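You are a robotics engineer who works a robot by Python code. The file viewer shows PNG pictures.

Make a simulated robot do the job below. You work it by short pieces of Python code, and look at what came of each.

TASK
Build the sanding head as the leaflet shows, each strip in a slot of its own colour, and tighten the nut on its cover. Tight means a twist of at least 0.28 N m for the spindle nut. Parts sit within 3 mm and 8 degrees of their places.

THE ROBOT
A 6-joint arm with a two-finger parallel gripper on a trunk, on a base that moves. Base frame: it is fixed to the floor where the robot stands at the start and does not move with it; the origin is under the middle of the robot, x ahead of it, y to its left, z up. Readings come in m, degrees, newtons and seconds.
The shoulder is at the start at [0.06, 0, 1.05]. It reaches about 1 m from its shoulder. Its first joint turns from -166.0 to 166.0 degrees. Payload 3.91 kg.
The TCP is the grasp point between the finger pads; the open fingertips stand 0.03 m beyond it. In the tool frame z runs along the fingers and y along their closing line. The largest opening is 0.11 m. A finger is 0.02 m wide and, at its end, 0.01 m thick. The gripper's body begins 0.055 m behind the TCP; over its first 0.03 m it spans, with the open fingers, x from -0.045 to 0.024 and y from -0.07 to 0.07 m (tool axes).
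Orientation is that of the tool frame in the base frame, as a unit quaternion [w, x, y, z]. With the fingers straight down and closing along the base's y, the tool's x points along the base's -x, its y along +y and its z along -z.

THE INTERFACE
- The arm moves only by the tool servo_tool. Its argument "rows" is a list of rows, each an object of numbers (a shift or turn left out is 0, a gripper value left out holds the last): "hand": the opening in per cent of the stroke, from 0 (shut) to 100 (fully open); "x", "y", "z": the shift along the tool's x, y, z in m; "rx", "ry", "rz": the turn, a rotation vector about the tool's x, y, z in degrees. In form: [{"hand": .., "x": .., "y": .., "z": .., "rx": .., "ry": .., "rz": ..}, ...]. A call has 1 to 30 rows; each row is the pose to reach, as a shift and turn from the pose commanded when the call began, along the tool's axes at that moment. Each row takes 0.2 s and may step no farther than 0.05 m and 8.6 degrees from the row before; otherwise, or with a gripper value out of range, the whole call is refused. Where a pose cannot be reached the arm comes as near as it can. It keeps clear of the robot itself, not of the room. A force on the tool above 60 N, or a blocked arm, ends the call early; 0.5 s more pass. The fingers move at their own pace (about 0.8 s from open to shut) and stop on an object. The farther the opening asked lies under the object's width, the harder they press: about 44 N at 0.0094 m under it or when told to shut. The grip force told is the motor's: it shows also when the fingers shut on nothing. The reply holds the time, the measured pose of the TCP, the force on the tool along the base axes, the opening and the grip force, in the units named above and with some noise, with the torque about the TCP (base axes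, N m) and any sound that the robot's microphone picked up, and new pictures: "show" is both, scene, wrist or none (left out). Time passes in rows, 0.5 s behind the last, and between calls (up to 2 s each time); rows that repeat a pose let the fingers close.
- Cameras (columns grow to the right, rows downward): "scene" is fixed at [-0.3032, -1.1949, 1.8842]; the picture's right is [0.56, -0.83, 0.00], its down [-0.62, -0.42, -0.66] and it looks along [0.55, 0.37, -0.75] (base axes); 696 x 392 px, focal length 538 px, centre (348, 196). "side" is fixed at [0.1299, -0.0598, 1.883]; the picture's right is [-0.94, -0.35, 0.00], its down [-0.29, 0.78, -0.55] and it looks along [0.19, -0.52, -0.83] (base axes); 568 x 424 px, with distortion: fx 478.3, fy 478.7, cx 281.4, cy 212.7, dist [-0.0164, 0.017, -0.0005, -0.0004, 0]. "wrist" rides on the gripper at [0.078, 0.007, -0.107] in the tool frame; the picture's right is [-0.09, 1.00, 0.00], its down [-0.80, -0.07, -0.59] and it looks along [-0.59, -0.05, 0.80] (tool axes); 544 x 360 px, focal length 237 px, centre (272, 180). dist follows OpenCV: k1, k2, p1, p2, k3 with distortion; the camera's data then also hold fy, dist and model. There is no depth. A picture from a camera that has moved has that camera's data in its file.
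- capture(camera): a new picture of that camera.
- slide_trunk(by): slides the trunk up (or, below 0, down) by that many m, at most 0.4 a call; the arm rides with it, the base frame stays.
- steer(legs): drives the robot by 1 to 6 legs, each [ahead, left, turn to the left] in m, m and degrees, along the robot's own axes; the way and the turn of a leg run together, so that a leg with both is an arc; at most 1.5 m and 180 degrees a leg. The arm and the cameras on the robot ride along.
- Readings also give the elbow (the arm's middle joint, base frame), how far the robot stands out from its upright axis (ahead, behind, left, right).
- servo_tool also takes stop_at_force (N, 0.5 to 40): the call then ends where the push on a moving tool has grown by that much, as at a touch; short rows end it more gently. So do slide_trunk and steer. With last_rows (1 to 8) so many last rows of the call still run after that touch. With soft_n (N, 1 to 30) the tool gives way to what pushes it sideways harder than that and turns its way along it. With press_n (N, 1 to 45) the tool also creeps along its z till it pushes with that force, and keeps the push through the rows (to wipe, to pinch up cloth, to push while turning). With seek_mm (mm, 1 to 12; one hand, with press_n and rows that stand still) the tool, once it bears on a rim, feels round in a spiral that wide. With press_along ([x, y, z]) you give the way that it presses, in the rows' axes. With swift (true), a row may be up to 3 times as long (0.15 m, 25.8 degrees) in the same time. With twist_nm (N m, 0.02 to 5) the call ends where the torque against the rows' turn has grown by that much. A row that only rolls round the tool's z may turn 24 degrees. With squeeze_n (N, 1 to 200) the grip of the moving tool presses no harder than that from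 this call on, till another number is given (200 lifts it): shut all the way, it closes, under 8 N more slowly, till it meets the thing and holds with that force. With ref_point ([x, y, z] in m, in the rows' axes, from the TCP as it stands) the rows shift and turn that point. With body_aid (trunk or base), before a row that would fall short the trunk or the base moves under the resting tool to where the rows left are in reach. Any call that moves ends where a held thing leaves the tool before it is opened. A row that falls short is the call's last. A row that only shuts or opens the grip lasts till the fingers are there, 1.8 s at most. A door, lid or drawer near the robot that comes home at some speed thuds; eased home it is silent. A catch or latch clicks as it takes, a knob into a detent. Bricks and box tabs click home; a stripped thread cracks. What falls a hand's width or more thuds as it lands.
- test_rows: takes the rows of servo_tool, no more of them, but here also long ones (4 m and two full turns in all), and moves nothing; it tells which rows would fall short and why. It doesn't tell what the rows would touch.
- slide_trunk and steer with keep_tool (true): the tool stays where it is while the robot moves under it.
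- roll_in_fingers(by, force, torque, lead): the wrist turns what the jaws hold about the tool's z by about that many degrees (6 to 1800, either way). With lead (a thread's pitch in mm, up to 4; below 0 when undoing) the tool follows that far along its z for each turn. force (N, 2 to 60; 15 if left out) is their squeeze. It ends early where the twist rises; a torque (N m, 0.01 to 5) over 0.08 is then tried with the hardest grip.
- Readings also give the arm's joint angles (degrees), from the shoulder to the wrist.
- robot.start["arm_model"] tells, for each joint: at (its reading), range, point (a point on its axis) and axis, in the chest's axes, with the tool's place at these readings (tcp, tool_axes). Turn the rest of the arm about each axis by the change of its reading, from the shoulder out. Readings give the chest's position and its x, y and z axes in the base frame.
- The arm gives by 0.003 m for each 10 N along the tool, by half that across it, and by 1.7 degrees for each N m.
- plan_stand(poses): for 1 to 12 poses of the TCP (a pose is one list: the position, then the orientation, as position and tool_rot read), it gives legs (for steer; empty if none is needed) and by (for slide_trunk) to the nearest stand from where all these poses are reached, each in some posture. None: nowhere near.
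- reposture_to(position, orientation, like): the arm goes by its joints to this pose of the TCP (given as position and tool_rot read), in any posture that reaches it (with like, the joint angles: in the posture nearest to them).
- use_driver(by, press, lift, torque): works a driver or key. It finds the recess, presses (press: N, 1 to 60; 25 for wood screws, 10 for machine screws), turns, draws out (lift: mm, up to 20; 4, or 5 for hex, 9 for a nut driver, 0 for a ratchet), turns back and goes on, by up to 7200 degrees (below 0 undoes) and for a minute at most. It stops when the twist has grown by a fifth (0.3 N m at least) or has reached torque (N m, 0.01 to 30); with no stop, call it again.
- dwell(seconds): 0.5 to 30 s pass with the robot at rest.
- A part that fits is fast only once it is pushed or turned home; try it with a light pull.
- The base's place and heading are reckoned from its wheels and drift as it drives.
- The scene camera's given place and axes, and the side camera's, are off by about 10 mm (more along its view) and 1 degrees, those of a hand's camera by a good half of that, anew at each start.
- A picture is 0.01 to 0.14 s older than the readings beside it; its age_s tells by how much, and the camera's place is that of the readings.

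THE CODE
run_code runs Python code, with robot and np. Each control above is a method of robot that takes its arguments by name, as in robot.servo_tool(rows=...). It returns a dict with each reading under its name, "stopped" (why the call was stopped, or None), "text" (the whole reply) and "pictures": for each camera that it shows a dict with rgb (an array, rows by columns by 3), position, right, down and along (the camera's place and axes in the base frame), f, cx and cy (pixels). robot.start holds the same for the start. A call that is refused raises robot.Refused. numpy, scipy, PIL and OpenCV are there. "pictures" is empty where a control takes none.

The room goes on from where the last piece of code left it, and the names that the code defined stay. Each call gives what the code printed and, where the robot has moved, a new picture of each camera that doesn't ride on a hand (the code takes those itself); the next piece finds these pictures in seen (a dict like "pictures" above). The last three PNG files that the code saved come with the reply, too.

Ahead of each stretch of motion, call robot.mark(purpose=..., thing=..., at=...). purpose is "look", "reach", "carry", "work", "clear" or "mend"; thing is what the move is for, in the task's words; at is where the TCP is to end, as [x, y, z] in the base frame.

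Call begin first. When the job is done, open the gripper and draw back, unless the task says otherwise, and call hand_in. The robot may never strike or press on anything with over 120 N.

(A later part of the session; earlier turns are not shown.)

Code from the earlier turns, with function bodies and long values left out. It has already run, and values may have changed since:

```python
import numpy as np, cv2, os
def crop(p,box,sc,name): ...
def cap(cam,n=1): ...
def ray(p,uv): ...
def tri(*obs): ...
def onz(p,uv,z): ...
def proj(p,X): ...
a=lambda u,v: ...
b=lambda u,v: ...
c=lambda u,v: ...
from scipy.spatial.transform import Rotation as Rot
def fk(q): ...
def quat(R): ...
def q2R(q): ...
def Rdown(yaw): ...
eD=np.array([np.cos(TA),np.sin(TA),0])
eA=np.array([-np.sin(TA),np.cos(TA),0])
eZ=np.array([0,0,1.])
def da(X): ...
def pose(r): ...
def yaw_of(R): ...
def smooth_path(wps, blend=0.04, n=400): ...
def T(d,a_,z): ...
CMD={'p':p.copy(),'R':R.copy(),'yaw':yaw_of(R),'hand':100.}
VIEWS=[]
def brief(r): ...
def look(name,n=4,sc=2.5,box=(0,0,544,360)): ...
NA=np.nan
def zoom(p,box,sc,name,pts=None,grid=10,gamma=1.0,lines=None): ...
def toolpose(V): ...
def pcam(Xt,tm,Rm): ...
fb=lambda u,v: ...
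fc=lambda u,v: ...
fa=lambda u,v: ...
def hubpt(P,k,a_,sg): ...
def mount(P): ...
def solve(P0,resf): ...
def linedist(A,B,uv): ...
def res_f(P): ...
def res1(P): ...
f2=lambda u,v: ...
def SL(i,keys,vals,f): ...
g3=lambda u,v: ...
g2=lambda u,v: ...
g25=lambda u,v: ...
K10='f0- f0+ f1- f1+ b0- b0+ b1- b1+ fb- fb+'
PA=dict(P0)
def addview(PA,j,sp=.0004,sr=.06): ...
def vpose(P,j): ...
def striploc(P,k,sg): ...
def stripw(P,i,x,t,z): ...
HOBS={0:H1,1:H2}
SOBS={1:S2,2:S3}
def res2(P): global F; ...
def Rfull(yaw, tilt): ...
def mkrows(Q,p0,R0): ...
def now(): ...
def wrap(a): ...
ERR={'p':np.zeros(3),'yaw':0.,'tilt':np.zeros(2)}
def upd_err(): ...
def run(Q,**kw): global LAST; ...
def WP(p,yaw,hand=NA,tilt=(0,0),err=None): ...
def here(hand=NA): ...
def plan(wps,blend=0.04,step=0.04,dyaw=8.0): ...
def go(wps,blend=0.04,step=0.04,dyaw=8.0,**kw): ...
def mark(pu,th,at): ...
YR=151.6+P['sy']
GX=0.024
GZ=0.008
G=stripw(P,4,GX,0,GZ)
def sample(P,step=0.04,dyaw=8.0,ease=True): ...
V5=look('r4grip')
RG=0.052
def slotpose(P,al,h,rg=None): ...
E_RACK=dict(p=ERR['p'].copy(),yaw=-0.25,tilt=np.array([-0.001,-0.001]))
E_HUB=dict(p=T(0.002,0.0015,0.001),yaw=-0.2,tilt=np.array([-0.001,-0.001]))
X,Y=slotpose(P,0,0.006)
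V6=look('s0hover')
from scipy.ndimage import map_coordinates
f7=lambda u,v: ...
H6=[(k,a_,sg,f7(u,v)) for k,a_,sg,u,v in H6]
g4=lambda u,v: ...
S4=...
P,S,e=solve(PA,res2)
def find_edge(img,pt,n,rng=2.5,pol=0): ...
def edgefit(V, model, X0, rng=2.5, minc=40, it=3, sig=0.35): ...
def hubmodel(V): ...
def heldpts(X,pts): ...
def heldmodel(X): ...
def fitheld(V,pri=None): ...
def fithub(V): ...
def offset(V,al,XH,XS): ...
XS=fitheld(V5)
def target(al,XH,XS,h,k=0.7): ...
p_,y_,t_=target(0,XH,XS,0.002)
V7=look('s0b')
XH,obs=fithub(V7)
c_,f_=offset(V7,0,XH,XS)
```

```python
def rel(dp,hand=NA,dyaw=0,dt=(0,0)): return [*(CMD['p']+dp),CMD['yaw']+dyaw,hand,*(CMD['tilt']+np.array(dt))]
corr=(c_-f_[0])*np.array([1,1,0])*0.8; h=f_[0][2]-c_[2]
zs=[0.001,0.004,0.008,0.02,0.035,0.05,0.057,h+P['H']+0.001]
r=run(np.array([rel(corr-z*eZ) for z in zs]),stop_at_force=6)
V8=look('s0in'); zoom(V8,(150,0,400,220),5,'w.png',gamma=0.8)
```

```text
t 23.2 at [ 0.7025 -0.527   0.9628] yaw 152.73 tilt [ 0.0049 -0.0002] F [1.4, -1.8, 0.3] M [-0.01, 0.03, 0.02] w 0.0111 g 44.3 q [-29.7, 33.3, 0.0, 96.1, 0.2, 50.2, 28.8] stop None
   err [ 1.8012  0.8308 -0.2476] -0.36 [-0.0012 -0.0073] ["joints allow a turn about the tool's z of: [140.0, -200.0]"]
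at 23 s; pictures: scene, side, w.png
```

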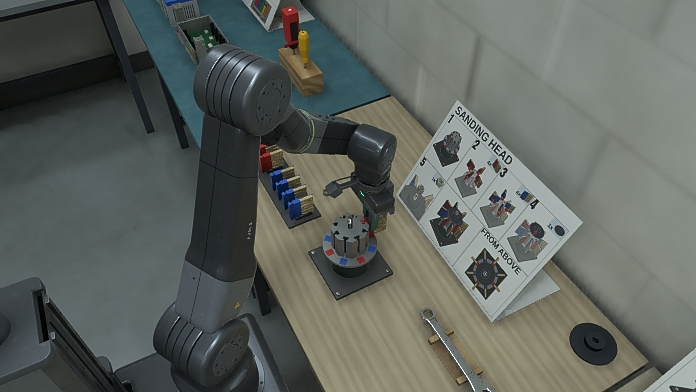

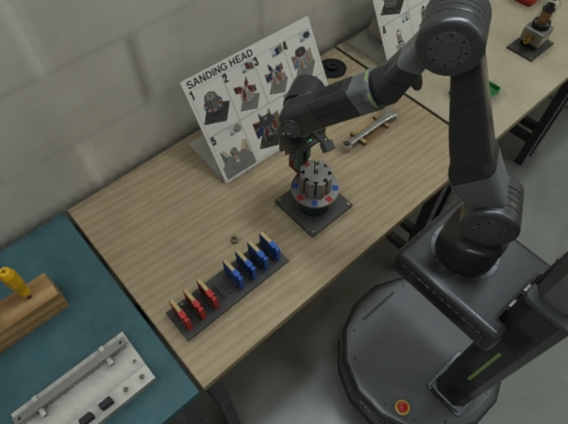

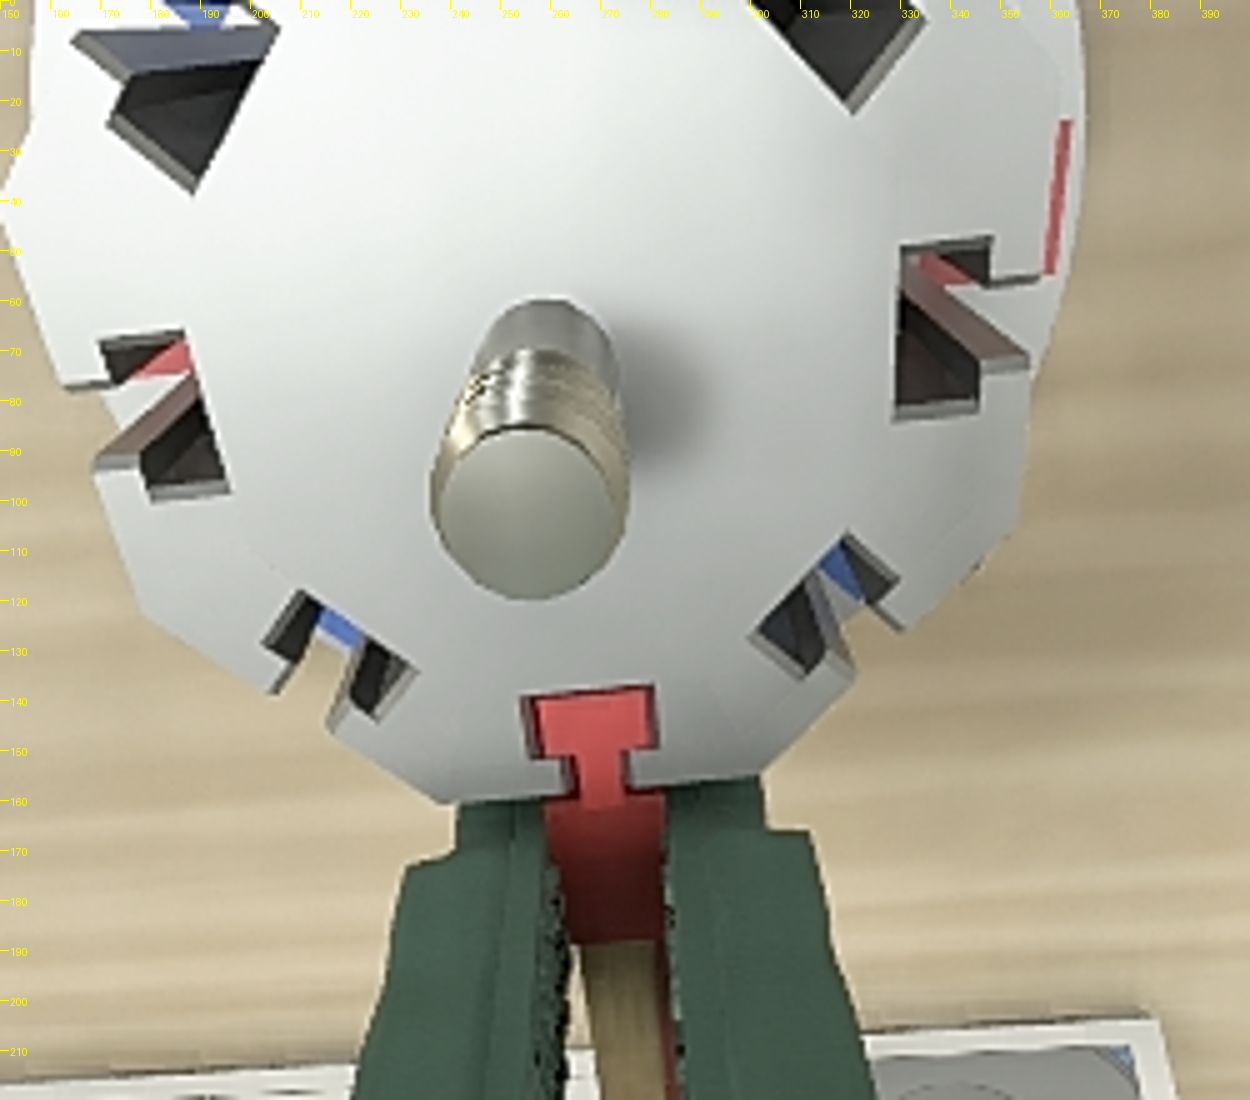

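```python
XH8,obs=fithub(V8); offset(V8,0,XH8,XS)
z0=CMD['p'].copy()
r=run(np.array([rel(-z*eZ) for z in (0.001,0.002,0.003,0.004,0.005)]),stop_at_force=5)
print(r['text'].split('\n')[:3], da(z0),da(CMD['p']))
V9=look('s0home'); zoom(V9,(220,100,320,200),10,'w.png',gamma=0.8)
XH9,obs=fithub(V9); offset(V9,0,XH9,XS)
```

```text
hub hd 0.6500 ha -0.5286 hz 0.9579 hy 1.4010 b 0.0003 bt 0.0002 rms 0.37 n 61
foot bottom/top off (r,t,z) mm [[1.19, 0.12, -58.14], [1.14, 0.38, -2.48]] dyaw -0.27
t 24.5 at [ 0.7025 -0.5269  0.9625] yaw 152.76 tilt [ 0.0045 -0.0008] F [1.2, -1.4, -0.5] M [-0.03, 0.0, -0.01] w 0.0111 g 44.2 q [-29.7, 33.4, 0.0, 96.1, 0.2, 50.2, 28.9] stop stopped in row 4: the force on the tool changed by as much as was asked; the commanded pose now lies on the row's line, as far along as the tool got
   err [ 1.8012  0.8308 -0.2476] -0.33 [-0.0016 -0.008 ] ["joints allow a turn about the tool's z of: [140.0, -200.0]", "stopped in row 4: the force on the tool changed by as much as was asked; the commanded pose now lies on the row's line, as far along as the tool got"]
['t: 24.5', 'position: [0.3676, -0.7976, 0.9642]', 'tool_rot: [0.003, 0.235, 0.972, 0.002]'] [ 0.7007 -0.5278  0.9631] [ 0.7007 -0.5277  0.9628]
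hub hd 0.6504 ha -0.5286 hz 0.9583 hy 1.4010 b 0.0002 bt 0.0002 rms 0.32 n 63
foot bottom/top off (r,t,z) mm [[0.74, 0.21, -58.85], [0.7, 0.51, -3.19]] dyaw -0.24
at 25 s; pictures: scene, side, w.png
```

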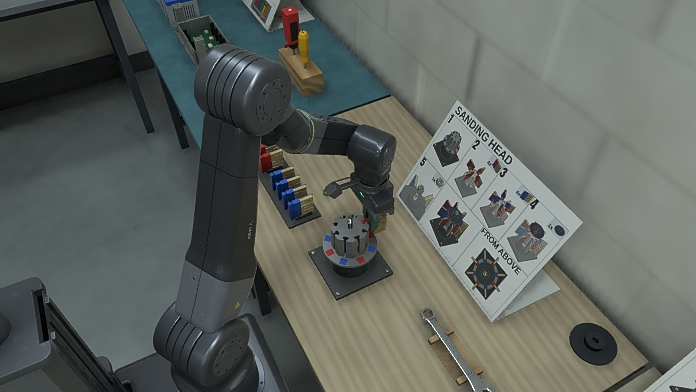

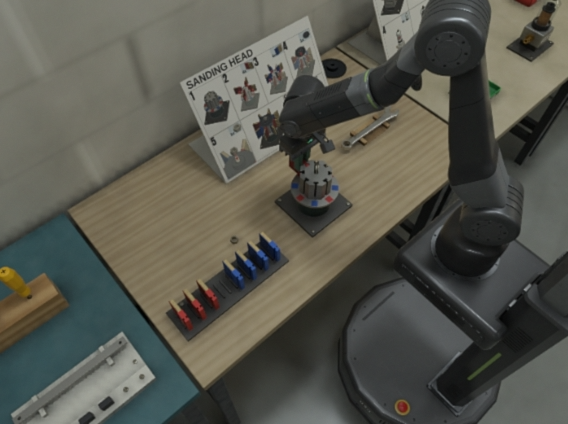

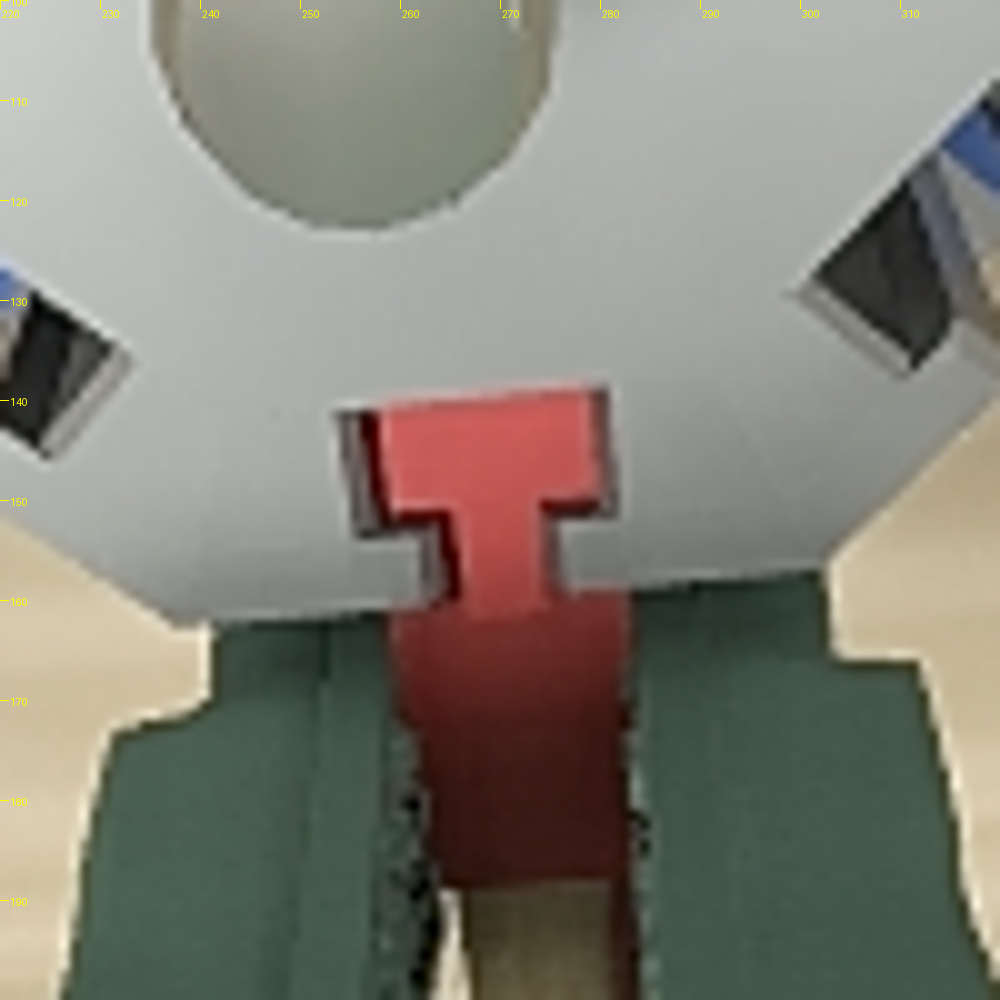

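```python
def release(name,hand=21):
    mark("clear",name,CMD['p']+0.075*eZ)
    return run(np.array([rel(0*eZ,hand)]))
def fetch(i,name):
    G=stripw(P,i,GX,0,GZ)
    mark("reach",name,G)
    up=rel(0.045*eZ,21); up2=rel(0.09*eZ,21)
    r=go([up,up2,WP(G+0.075*eZ,YR,24,err=E_RACK),WP(G+0.035*eZ,YR,24,err=E_RACK),WP(G,YR,24,err=E_RACK)],blend=[0.001,0.04,0.04,0.001])
    V=look(name+' at'); V['held']=False
    X=fitheld(V,dict(y=(0,.003),z=(0,.001)))
    zoom(V,(175,55,400,260),4,'w.png',lines=[m[:2] for m in heldmodel(X)],gamma=0.8)
    return V,X
YR=151.6+P['sy']
r=release("first red strip")
V,X=fetch(5,"second red strip")
```

```text
t 25.4 at [ 0.7029 -0.5279  0.9636] yaw 152.66 tilt [-0.0002  0.0066] F [-0.7, -0.8, -0.5] M [0.02, -0.02, 0.03] w 0.0231 g 0.0 q [-29.5, 33.5, 0.0, 95.8, 0.7, 50.7, 28.3] stop None
   err [ 2.2198 -0.1081  0.8308] -0.43 [-0.0063 -0.0006] ['mean force: [0.73, -0.82, 0.36]', "joints allow a turn about the tool's z of: [140.0, -200.0]"]
t 28.9 at [ 0.5961 -0.1535  0.8899] yaw 153.01 tilt [0.001  0.0002] F [0.4, 0.0, 0.5] M [-0.01, -0.01, 0.01] w 0.0261 g 0.0 q [-65.7, 57.2, 0.0, 63.8, 0.2, 58.8, 64.6] stop None
   err [ 2.5006  0.6055 -1.1159] -0.24 [ 0.     -0.0008] ["joints allow a turn about the tool's z of: [100.0, -230.0]"]
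held x -0.0001 y 0.0002 z -0.0006 rx 0.0337 ry 0.0778 rz 0.0111 b 0.0001 rms 0.93 n 48
at 29 s; pictures: scene, side, w.png
```

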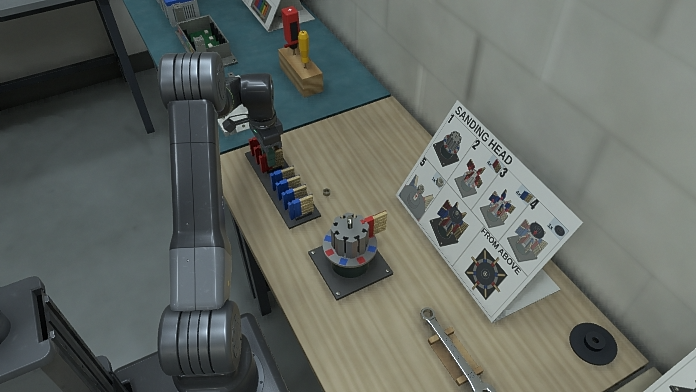

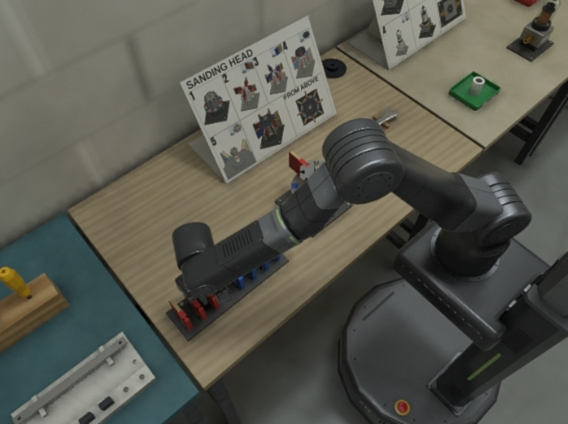

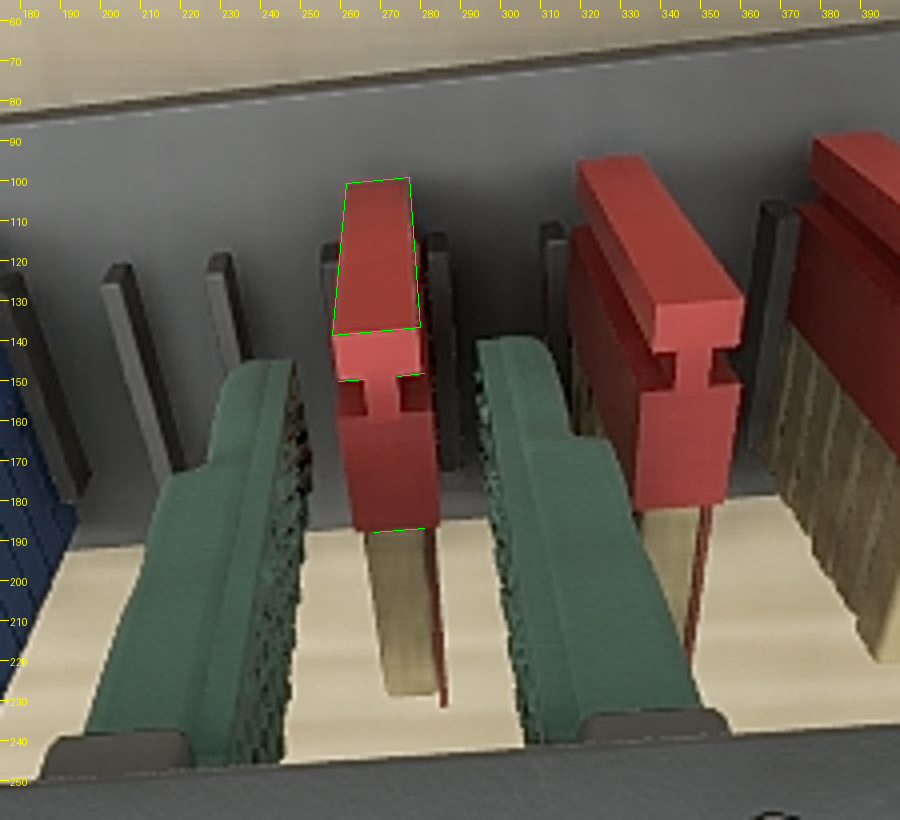

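```python
E_HUB=dict(p=T(0.002,0.0005,-0.001),yaw=-0.3,tilt=np.array([-0.001,-0.002]))
E_RACK=dict(p=T(0.0025,0.0008,-0.0005),yaw=-0.25,tilt=np.array([-0.0005,-0.001]))
def grip(name):
    mark("reach",name,CMD['p'])
    r=run(np.array([rel(0*eZ,0)]),squeeze_n=44)
    V=look(name+' grip'); XS=fitheld(V); zoom(V,(235,85,315,235),5,'b.png',gamma=0.7,lines=[m[:2] for m in heldmodel(XS)])
    assert 0.009<r['gripper_width']<0.013
    return XS
def carry(al,XS,name,over=0.02,h=0.005,via=None):
    XH={k:P[k] for k in ('hd','ha','hz','hy')}
    p_,y_,t_=target(al,XH,XS,h,k=0.5)
    mark("carry",name+" to its slot",p_-(h+P['H'])*eZ)
    wps=[rel(0.03*eZ),rel(0.13*eZ)]+(via or [])+[WP(p_+over*eZ,y_,NA,t_,err=E_HUB),WP(p_,y_,NA,t_,err=E_HUB)]
    r=go(wps,blend=[0.001,0.045]+[0.05]*len(via or [])+[min(over,0.02)])
    return check(al,XS,name)
def check(al,XS,name):
    V=look(name+' hover'); XH,obs=fithub(V); c_,f_=offset(V,al,XH,XS)
    zoom(V,(170,0,370,170),6,'w.png',gamma=0.8,pts=[o[1] for o in obs],lines=[m[:2] for m in hubmodel(V)(XH)+heldmodel(XS)])
    return XH,c_,f_
XS=grip("second red strip")
XH,c_,f_=carry(90,XS,"second red strip")
```

```text
t 29.7 at [ 0.5961 -0.1535  0.8902] yaw 153.02 tilt [ 0.0003 -0.0002] F [0.1, 0.3, -1.1] M [-0.03, 0.0, 0.03] w 0.011 g 44.0 q [-65.7, 57.1, 0.0, 63.8, 0.2, 58.9, 64.6] stop None
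   err [ 2.5383  0.5839 -0.7495] -0.24 [-0.0007 -0.0012] ['mean force: [0.23, 0.27, -0.18]', "joints allow a turn about the tool's z of: [100.0, -230.0]"]
held x -0.0004 y -0.0002 z -0.0012 rx -0.4626 ry -0.0176 rz 0.0108 b 0.0001 rms 0.52 n 46
t 33.5 at [ 0.649  -0.4746  1.0284] yaw -117.00 tilt [0.005  0.0038] F [-0.6, 0.1, -1.3] M [0.0, 0.02, 0.01] w 0.011 g 43.8 q [-39.3, 24.6, 0.0, 96.5, 0.3, 58.7, -51.8] stop None
   err [1.3237 2.2778 1.0939] -0.32 [0.0005 0.0037] ["joints allow a turn about the tool's z of: [220.0, -120.0]"]
hub hd 0.6506 ha -0.5260 hz 0.9592 hy 1.3397 b -0.0001 bt 0.0002 rms 0.42 n 63
foot bottom/top off (r,t,z) mm [[0.12, 0.41, 6.66], [-0.21, 0.11, 62.32]] dyaw 0.06
at 33 s; pictures: scene, side, b.png, w.png
```

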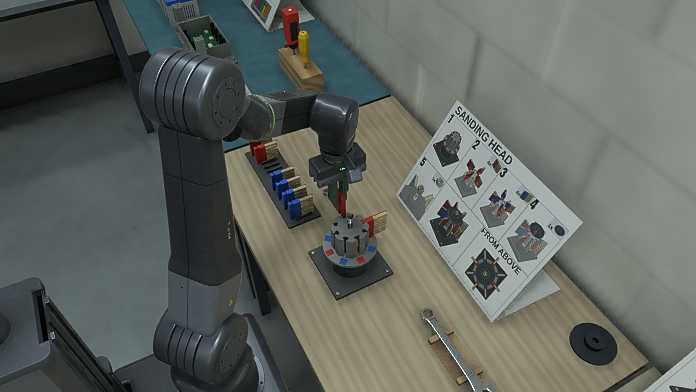

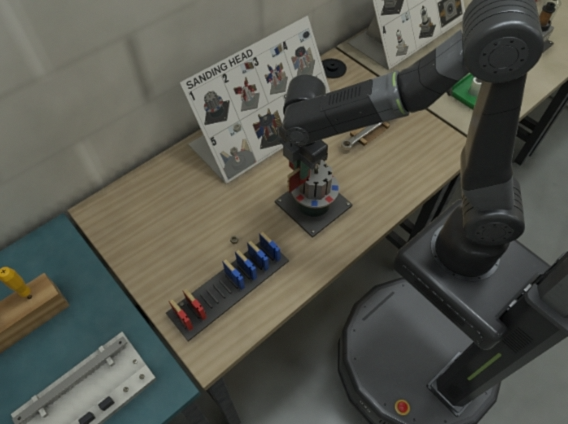

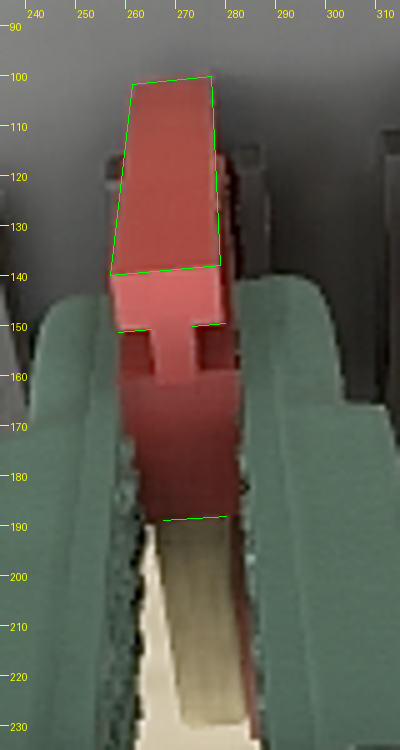

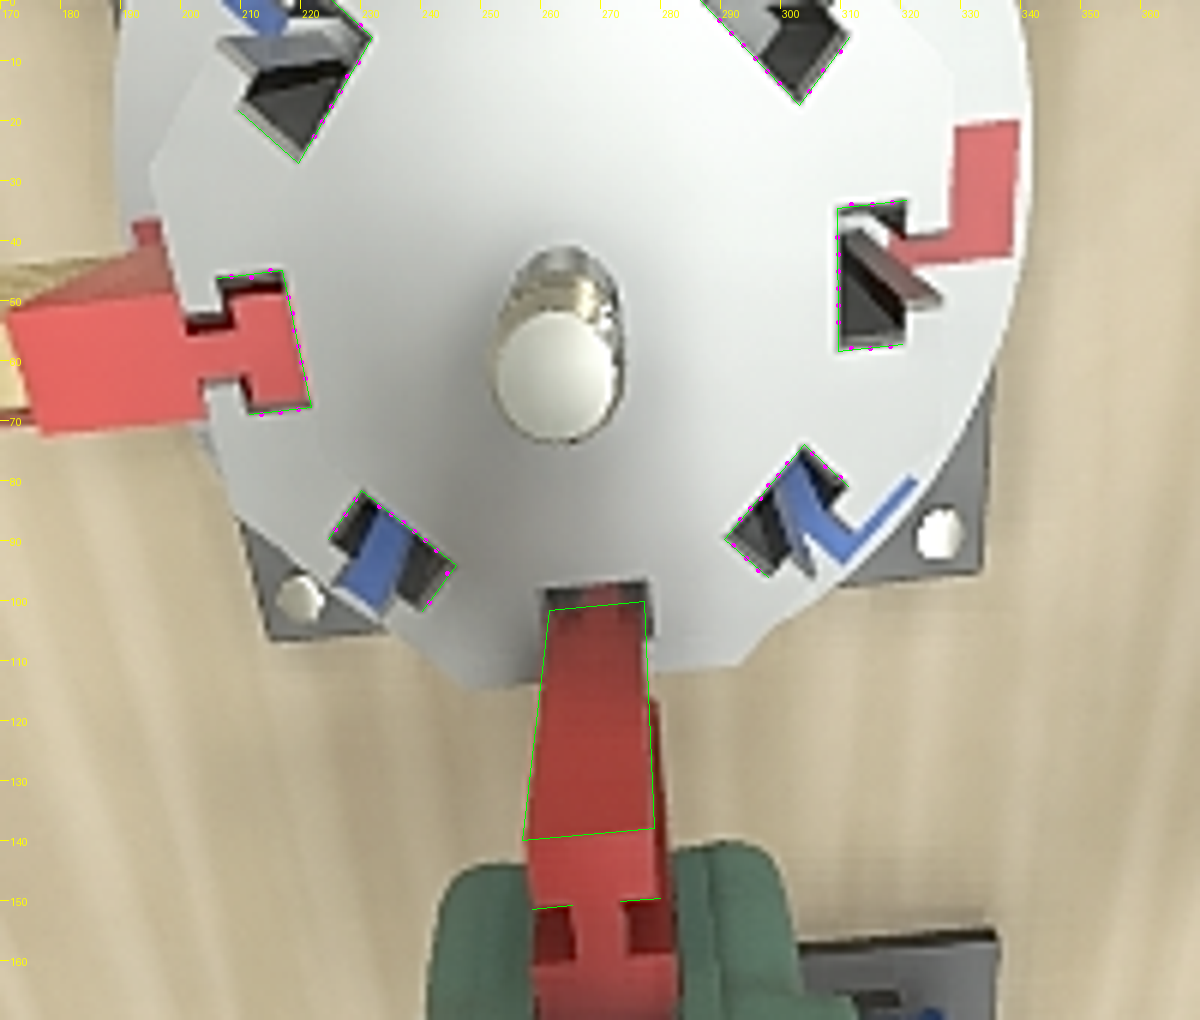

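```python
def refit(V,XS):
    return fitheld(V,dict(x=(XS['x'],.00005),z=(XS['z'],.00005),ry=(XS['ry'],.02)))
def insert(al,XH,XS,name):
    V=VIEWS[-1]; X2=refit(V,XS); c_,f_=offset(V,al,XH,X2)
    corr=(c_-f_[0])*np.array([1,1,0]); corr2=(c_-f_.mean(0))*np.array([1,1,0]); h=f_[0][2]-c_[2]
    assert np.linalg.norm(corr)<0.003 and 0.002<h<0.012
    mark("carry",name+" down its slot",CMD['p']+corr-(h+P['H'])*eZ)
    Q=[rel(corr-max(0.0005,h-0.0035)*eZ),rel(corr-(h-0.0015)*eZ),rel(corr-(h+0.002)*eZ),rel(corr-(h+0.007)*eZ)]
    Q+=[rel(corr2-(h+z)*eZ) for z in (0.022,0.037,0.052,0.057,0.060,0.062,0.064,0.066)]
    z0=CMD['p'][2]; ERR['p'][2]=0.5*(ERR['p'][2]+E_HUB['p'][2])
    r=run(np.array(Q),stop_at_force=6)
    if r['stopped'] and z0-CMD['p'][2]>0.03: CMD['p'][:2]=Q[-1][:2]
    print('went in mm',(z0-CMD['p'][2]-h)*1000)
    V=look(name+' home'); XH2,obs=fithub(V); offset(V,al,XH2,X2); zoom(V,(130,0,410,220),4,'w.png',gamma=0.8)
    return r
r=insert(90,XH,XS,"second red strip")
```

```text
held x -0.0005 y 0.0003 z -0.0013 rx 0.5455 ry -0.0160 rz 0.1074 b 0.0004 rms 1.23 n 40
foot bottom/top off (r,t,z) mm [[0.15, 0.16, 6.69], [-0.18, 0.84, 62.34]] dyaw 0.06
t 37.3 at [ 0.6492 -0.4739  0.9631] yaw -117.05 tilt [0.0045 0.0036] F [-0.6, 0.4, 1.9] M [-0.03, 0.04, -0.01] w 0.011 g 44.2 q [-39.4, 31.2, 0.0, 100.2, 0.3, 48.5, -51.7] stop stopped in row 11: the force on the tool changed by as much as was asked; the commanded pose now lies on the row's line, as far along as the tool got
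   err [1.3237 2.2778 0.0469] -0.36 [-0.      0.0036] ["joints allow a turn about the tool's z of: [220.0, -120.0]", "stopped in row 11: the force on the tool changed by as much as was asked; the commanded pose now lies on the row's line, as far along as the tool got"]
went in mm 57.49723055811262
hub hd 0.6501 ha -0.5268 hz 0.9586 hy 1.4032 b 0.0001 bt -0.0004 rms 1.83 n 61
foot bottom/top off (r,t,z) mm [[1.58, -0.62, -57.94], [1.28, 0.04, -2.29]] dyaw -0.05
at 37 s; pictures: scene, side, w.png
```

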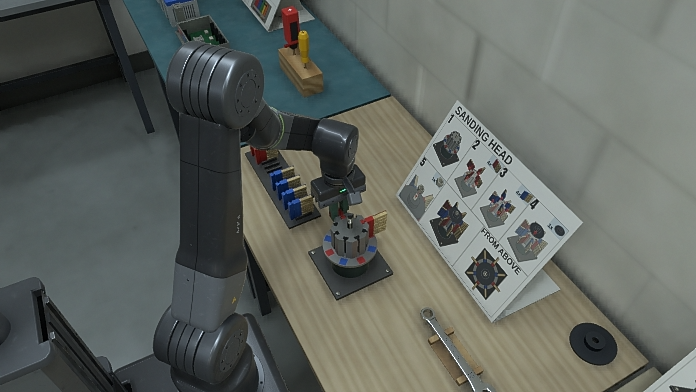

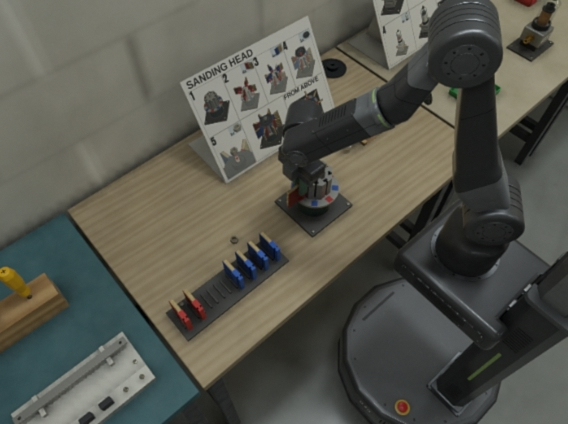

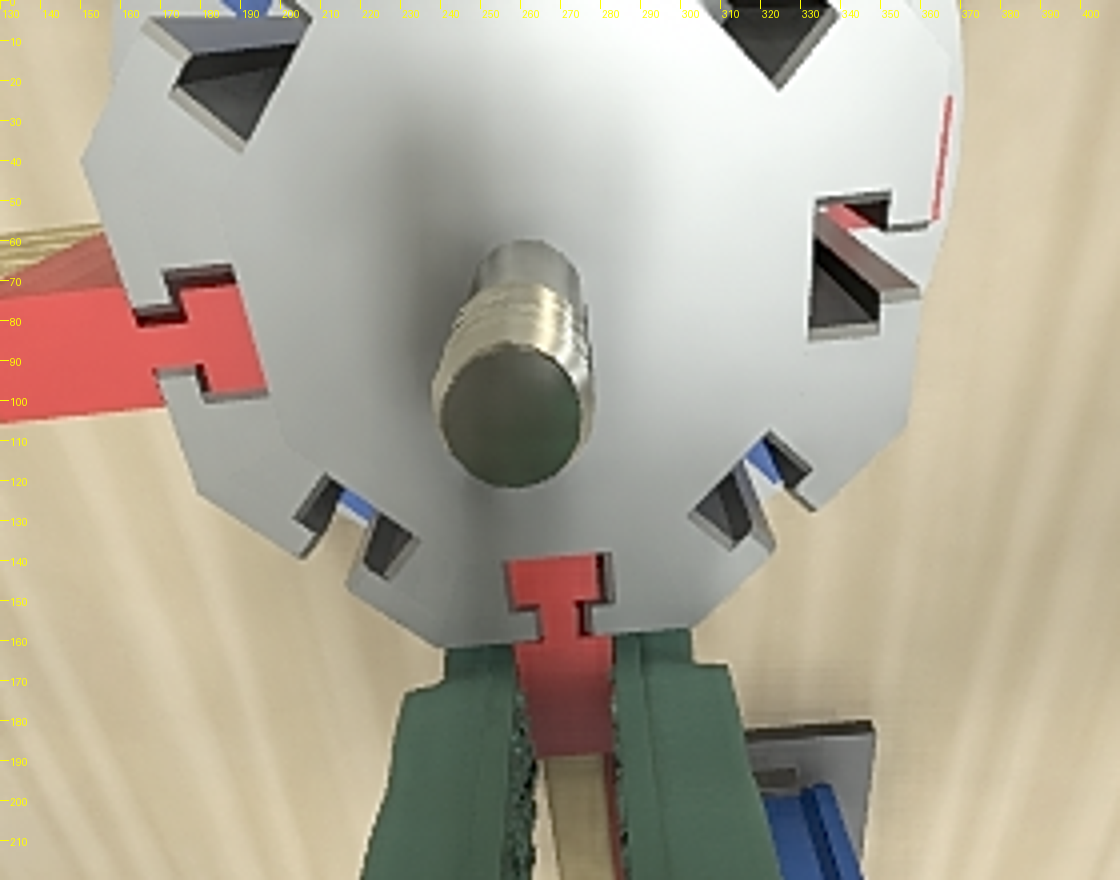

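```python
def refit(V,XS): return XS
_grip=grip
def grip(name):
    XS=_grip(name); XS['y']=0.5*(XS['y']-0.00015); XS['rx']*=0.3; XS['rz']=0; return XS
r=release("second red strip")
V,X=fetch(6,"third red strip")
```

```text
t 38.2 at [ 0.6495 -0.4741  0.9629] yaw -117.05 tilt [0.0033 0.0031] F [-0.3, 0.2, 0.3] M [-0.02, 0.03, 0.0] w 0.0232 g 0.0 q [-39.3, 31.2, 0.0, 100.1, 0.2, 48.5, -51.7] stop None
   err [ 1.337   2.7462 -0.1357] -0.37 [-0.0012  0.0031] ['mean force: [-0.07, 0.16, 0.7]', "joints allow a turn about the tool's z of: [220.0, -120.0]"]
t 42.3 at [ 0.5945 -0.1144  0.8925] yaw 153.37 tilt [-0.001  -0.0037] F [-0.2, 0.4, -0.6] M [-0.02, 0.0, 0.03] w 0.0261 g 0.0 q [-67.3, 60.8, 0.0, 55.5, 0.0, 63.6, 66.0] stop None
   err [ 1.8773  0.5175 -0.0779] 0.12 [-0.0015 -0.0047] ["joints allow a turn about the tool's z of: [100.0, -230.0]"]
held x -0.0016 y -0.0011 z -0.0000 rx -0.2991 ry 0.1248 rz 0.0282 b 0.0001 rms 0.66 n 48
at 42 s; pictures: scene, side, w.png
```

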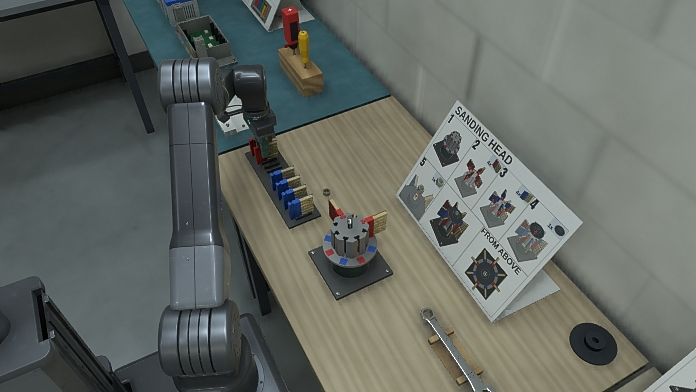

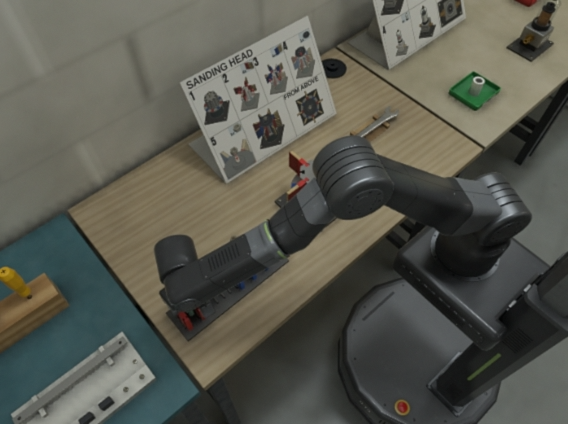

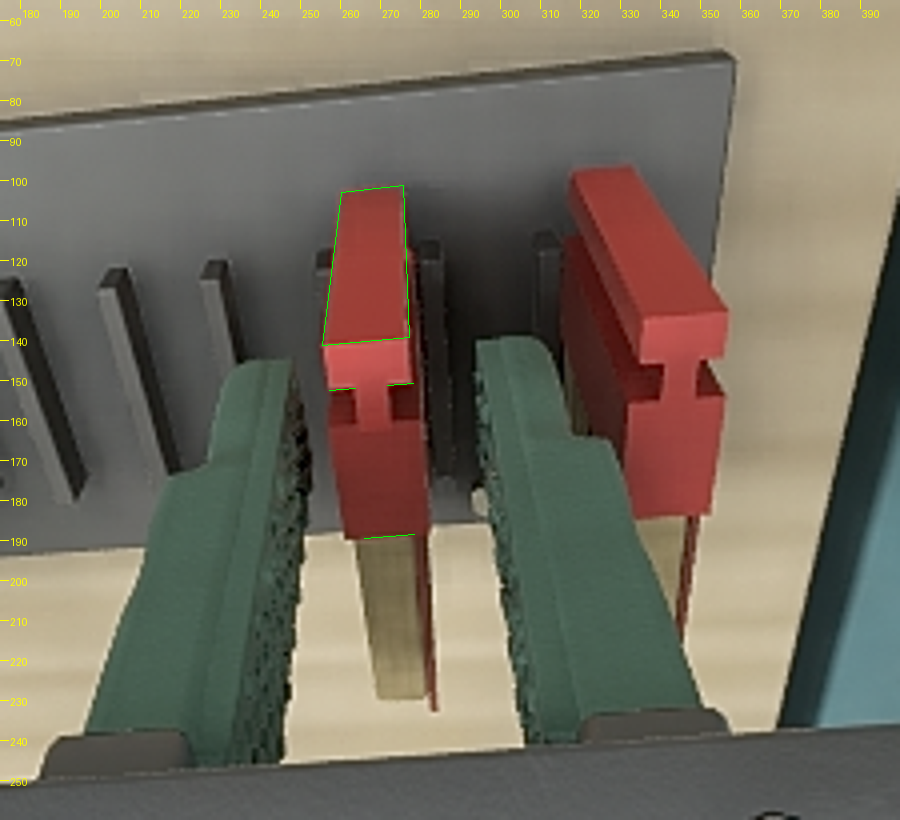

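```python
def grip(name,X):
    d=CMD['R']@np.array([X['x']+0.0002,X['y']+0.00015,X['z']+0.0006])
    mark("reach",name,CMD['p']+d)
    Q=[rel(d,0)] if np.linalg.norm(d)<0.0 else [rel(d,24),rel(d,0)]
    if np.linalg.norm(d[:2])<0.0006: Q=[rel(0*d,0)]
    r=run(np.array(Q),squeeze_n=44)
    V=look(name+' grip'); XS=fitheld(V); zoom(V,(235,85,315,235),5,'b.png',gamma=0.7,lines=[m[:2] for m in heldmodel(XS)])
    assert 0.009<r['gripper_width']<0.013
    XS['y']=0.5*(XS['y']-0.00015); XS['rx']*=0.3; XS['rz']=0
    return XS
XS=grip("third red strip",X)
XH,c_,f_=carry(180,XS,"third red strip")
```

```text
t 43.2 at [ 0.5964 -0.1144  0.8924] yaw 152.74 tilt [-0.0016 -0.0041] F [-0.7, -0.9, -0.7] M [-0.06, -0.03, 0.02] w 0.0108 g 43.7 q [-67.1, 60.9, 0.0, 55.4, 0.0, 63.7, 66.3] stop None
   err [2.4292 1.526  0.3909] -0.51 [-0.0021 -0.0051] ["joints allow a turn about the tool's z of: [100.0, -230.0]"]
held x 0.0003 y -0.0001 z -0.0001 rx 0.0324 ry 0.0842 rz -0.0768 b 0.0001 rms 0.79 n 48
t 49.1 at [ 0.5976 -0.5274  1.0283] yaw -26.90 tilt [-0.0059  0.0026] F [-0.7, 0.0, -0.8] M [-0.02, 0.0, -0.02] w 0.0106 g 44.4 q [-38.0, 16.6, 0.0, 107.2, 0.2, 56.4, -143.1] stop None
   err [ 0.9246  2.5114 -0.1184] -0.22 [-0.0062  0.0003] ["joints allow a turn about the tool's z of: [310.0, -30.0]"]
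hub hd 0.6487 ha -0.5266 hz 0.9586 hy 1.4318 b 0.0001 bt 0.0001 rms 0.86 n 65
foot bottom/top off (r,t,z) mm [[-0.87, -0.57, 5.97], [-1.15, -0.58, 61.63]] dyaw 0.07
at 49 s; pictures: scene, side, b.png, w.png
```

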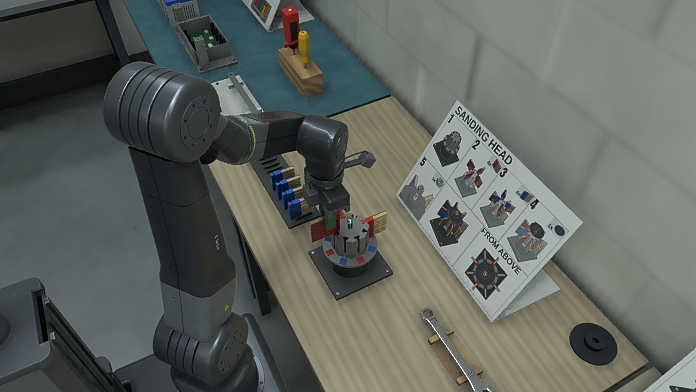

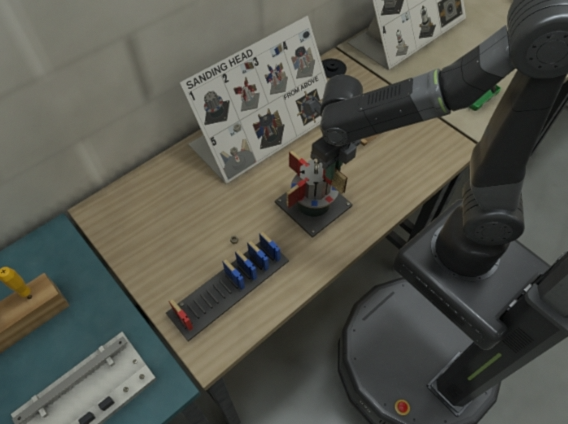

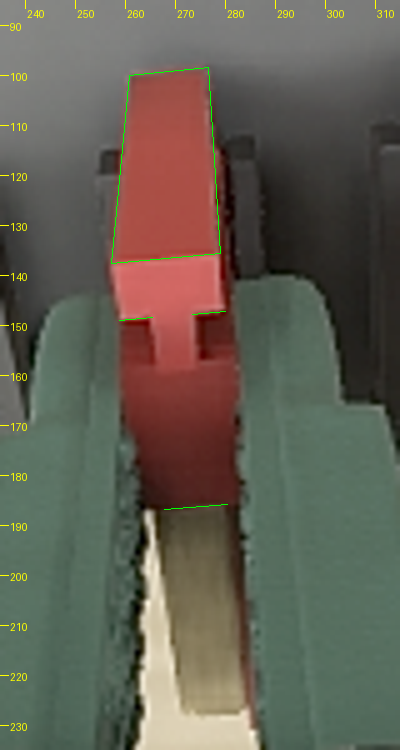

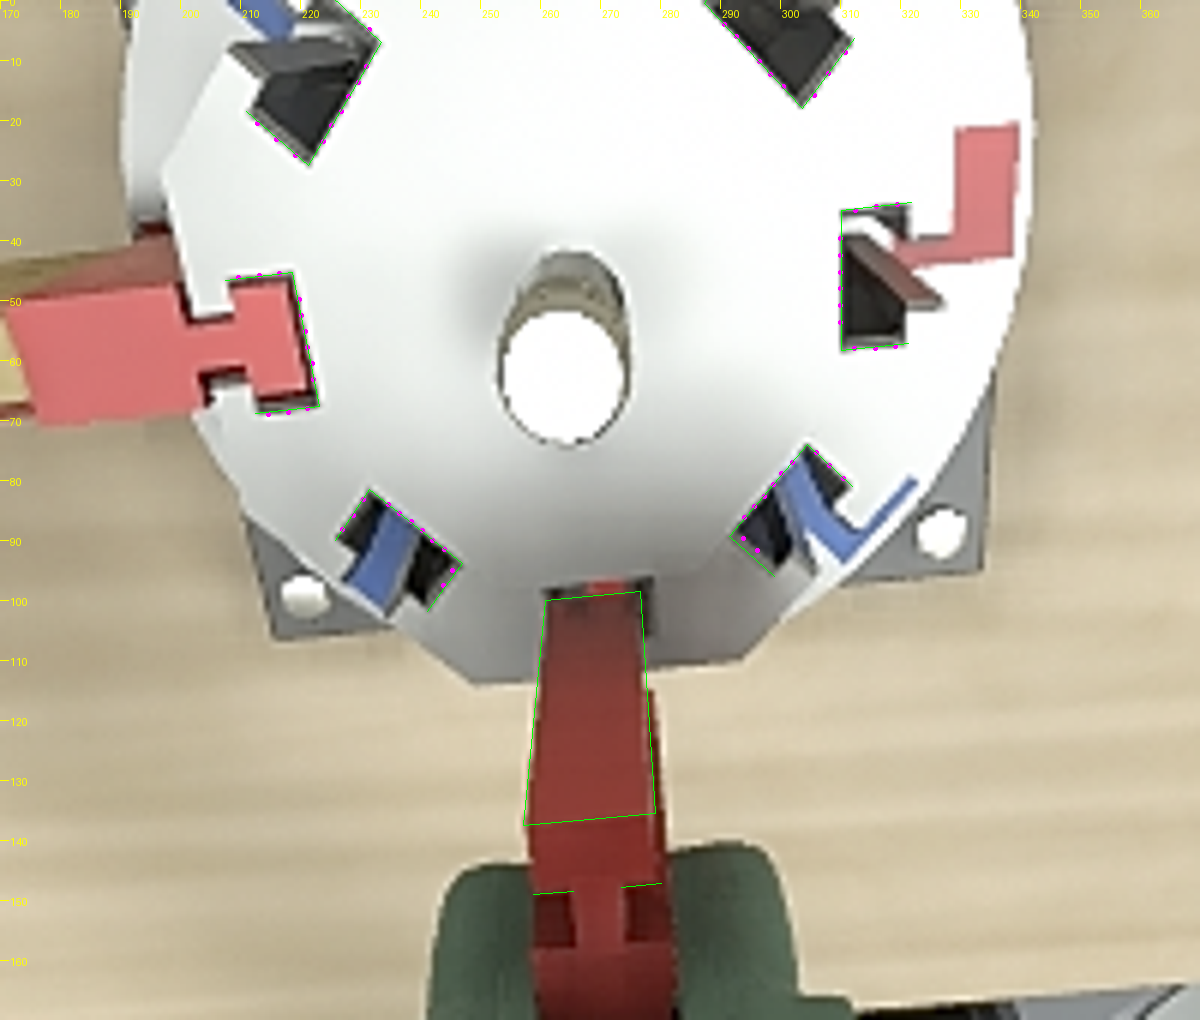

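```python
r=insert(180,XH,XS,"third red strip")
```

```text
foot bottom/top off (r,t,z) mm [[-0.87, -0.57, 5.97], [-1.15, -0.58, 61.63]] dyaw 0.07
t 52.9 at [ 0.5956 -0.5288  0.9628] yaw -27.02 tilt [-0.0024  0.0042] F [0.2, 0.3, 1.6] M [0.01, -0.03, 0.0] w 0.0106 g 43.9 q [-38.0, 24.1, 0.0, 111.9, 0.2, 44.1, -143.1] stop stopped in row 10: the force on the tool changed by as much as was asked; the commanded pose now lies on the row's line, as far along as the tool got
   err [ 0.9246  2.5114 -0.5592] -0.33 [-0.0027  0.002 ] ["joints allow a turn about the tool's z of: [310.0, -30.0]", "stopped in row 10: the force on the tool changed by as much as was asked; the commanded pose now lies on the row's line, as far along as the tool got"]
went in mm 59.05154153998693
hub hd 0.6494 ha -0.5269 hz 0.9585 hy 1.3043 b 0.0001 bt -0.0005 rms 1.36 n 51
foot bottom/top off (r,t,z) mm [[1.55, 0.39, -59.28], [1.41, 0.55, -3.62]] dyaw 0.08
at 53 s; pictures: scene, side, w.png
```

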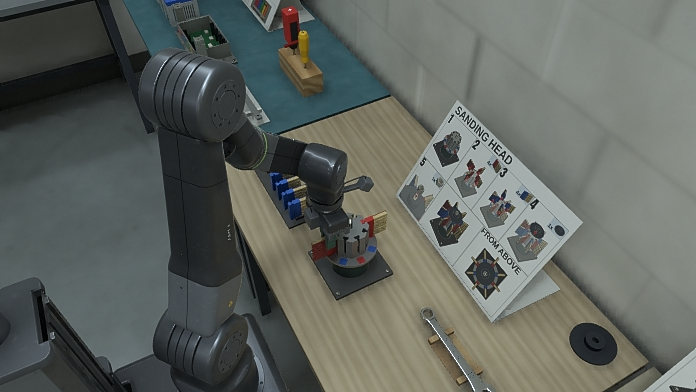

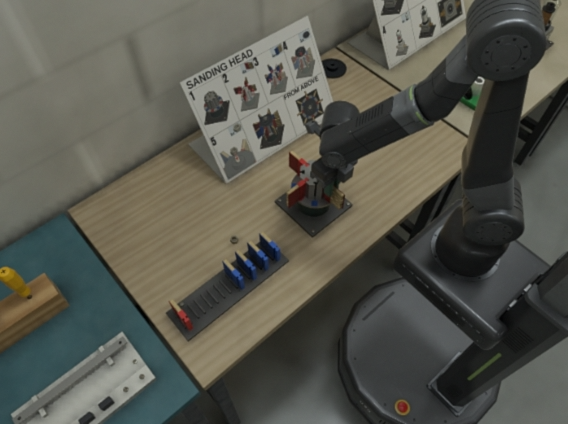

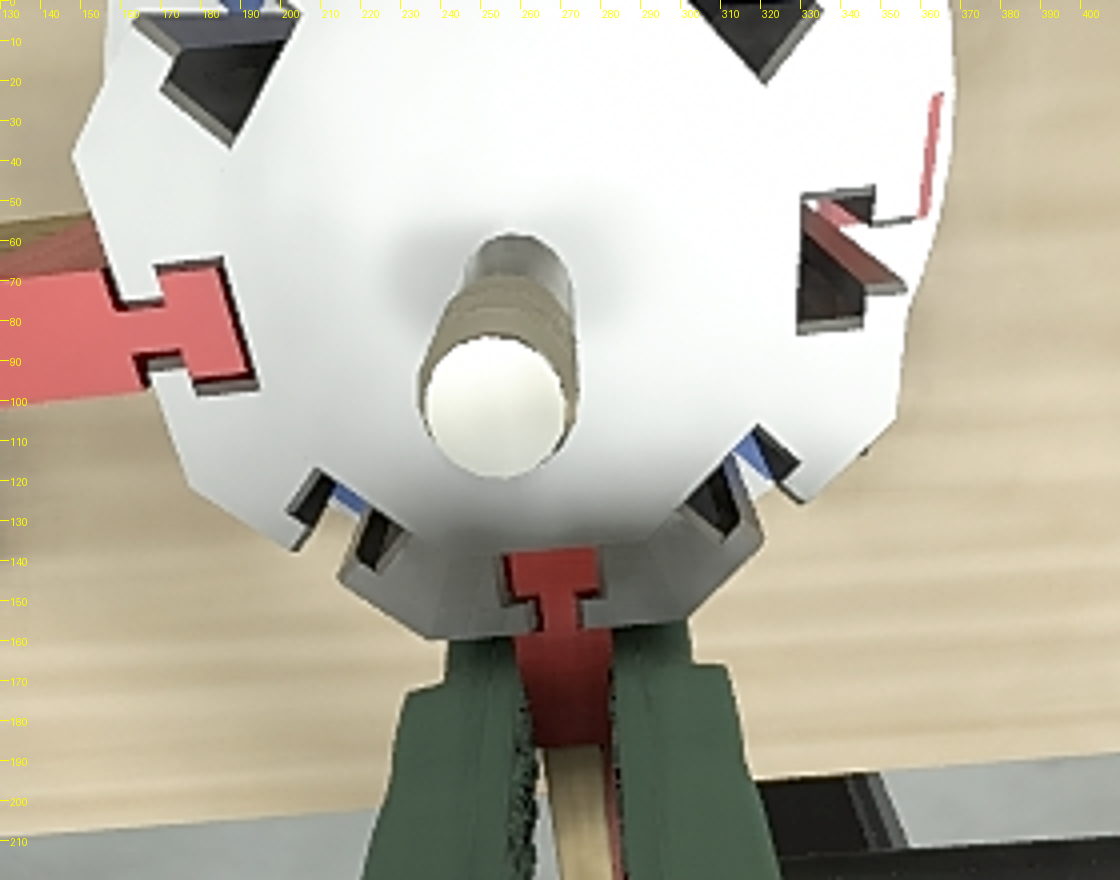

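```python
r=release("third red strip")
V,X=fetch(7,"fourth red strip")
```

```text
t 53.6 at [ 0.5958 -0.5288  0.9627] yaw -27.03 tilt [-0.0031  0.0038] F [-0.6, 0.1, 0.3] M [0.01, 0.02, 0.02] w 0.0228 g 0.1 q [-38.0, 24.1, 0.0, 111.9, 0.2, 44.2, -143.0] stop None
   err [ 0.1246  1.7658 -0.7307] -0.34 [-0.0034  0.0015] ['mean force: [-0.27, -0.03, 0.82]', "joints allow a turn about the tool's z of: [310.0, -30.0]"]
t 59.9 at [ 0.5938 -0.0759  0.8928] yaw 152.92 tilt [-0.001  -0.0006] F [0.1, 0.0, -0.2] M [0.04, 0.0, -0.01] w 0.0256 g 0.1 q [-68.4, 64.9, 0.0, 46.6, 0.2, 68.4, 67.4] stop None
   err [2.1465 0.6815 0.1923] -0.33 [-0.0015 -0.0016] ["joints allow a turn about the tool's z of: [100.0, -240.0]"]
held x -0.0008 y -0.0007 z 0.0012 rx 0.4532 ry -0.0907 rz -0.0016 b 0.0004 rms 1.15 n 48
at 60 s; pictures: scene, side, w.png
```

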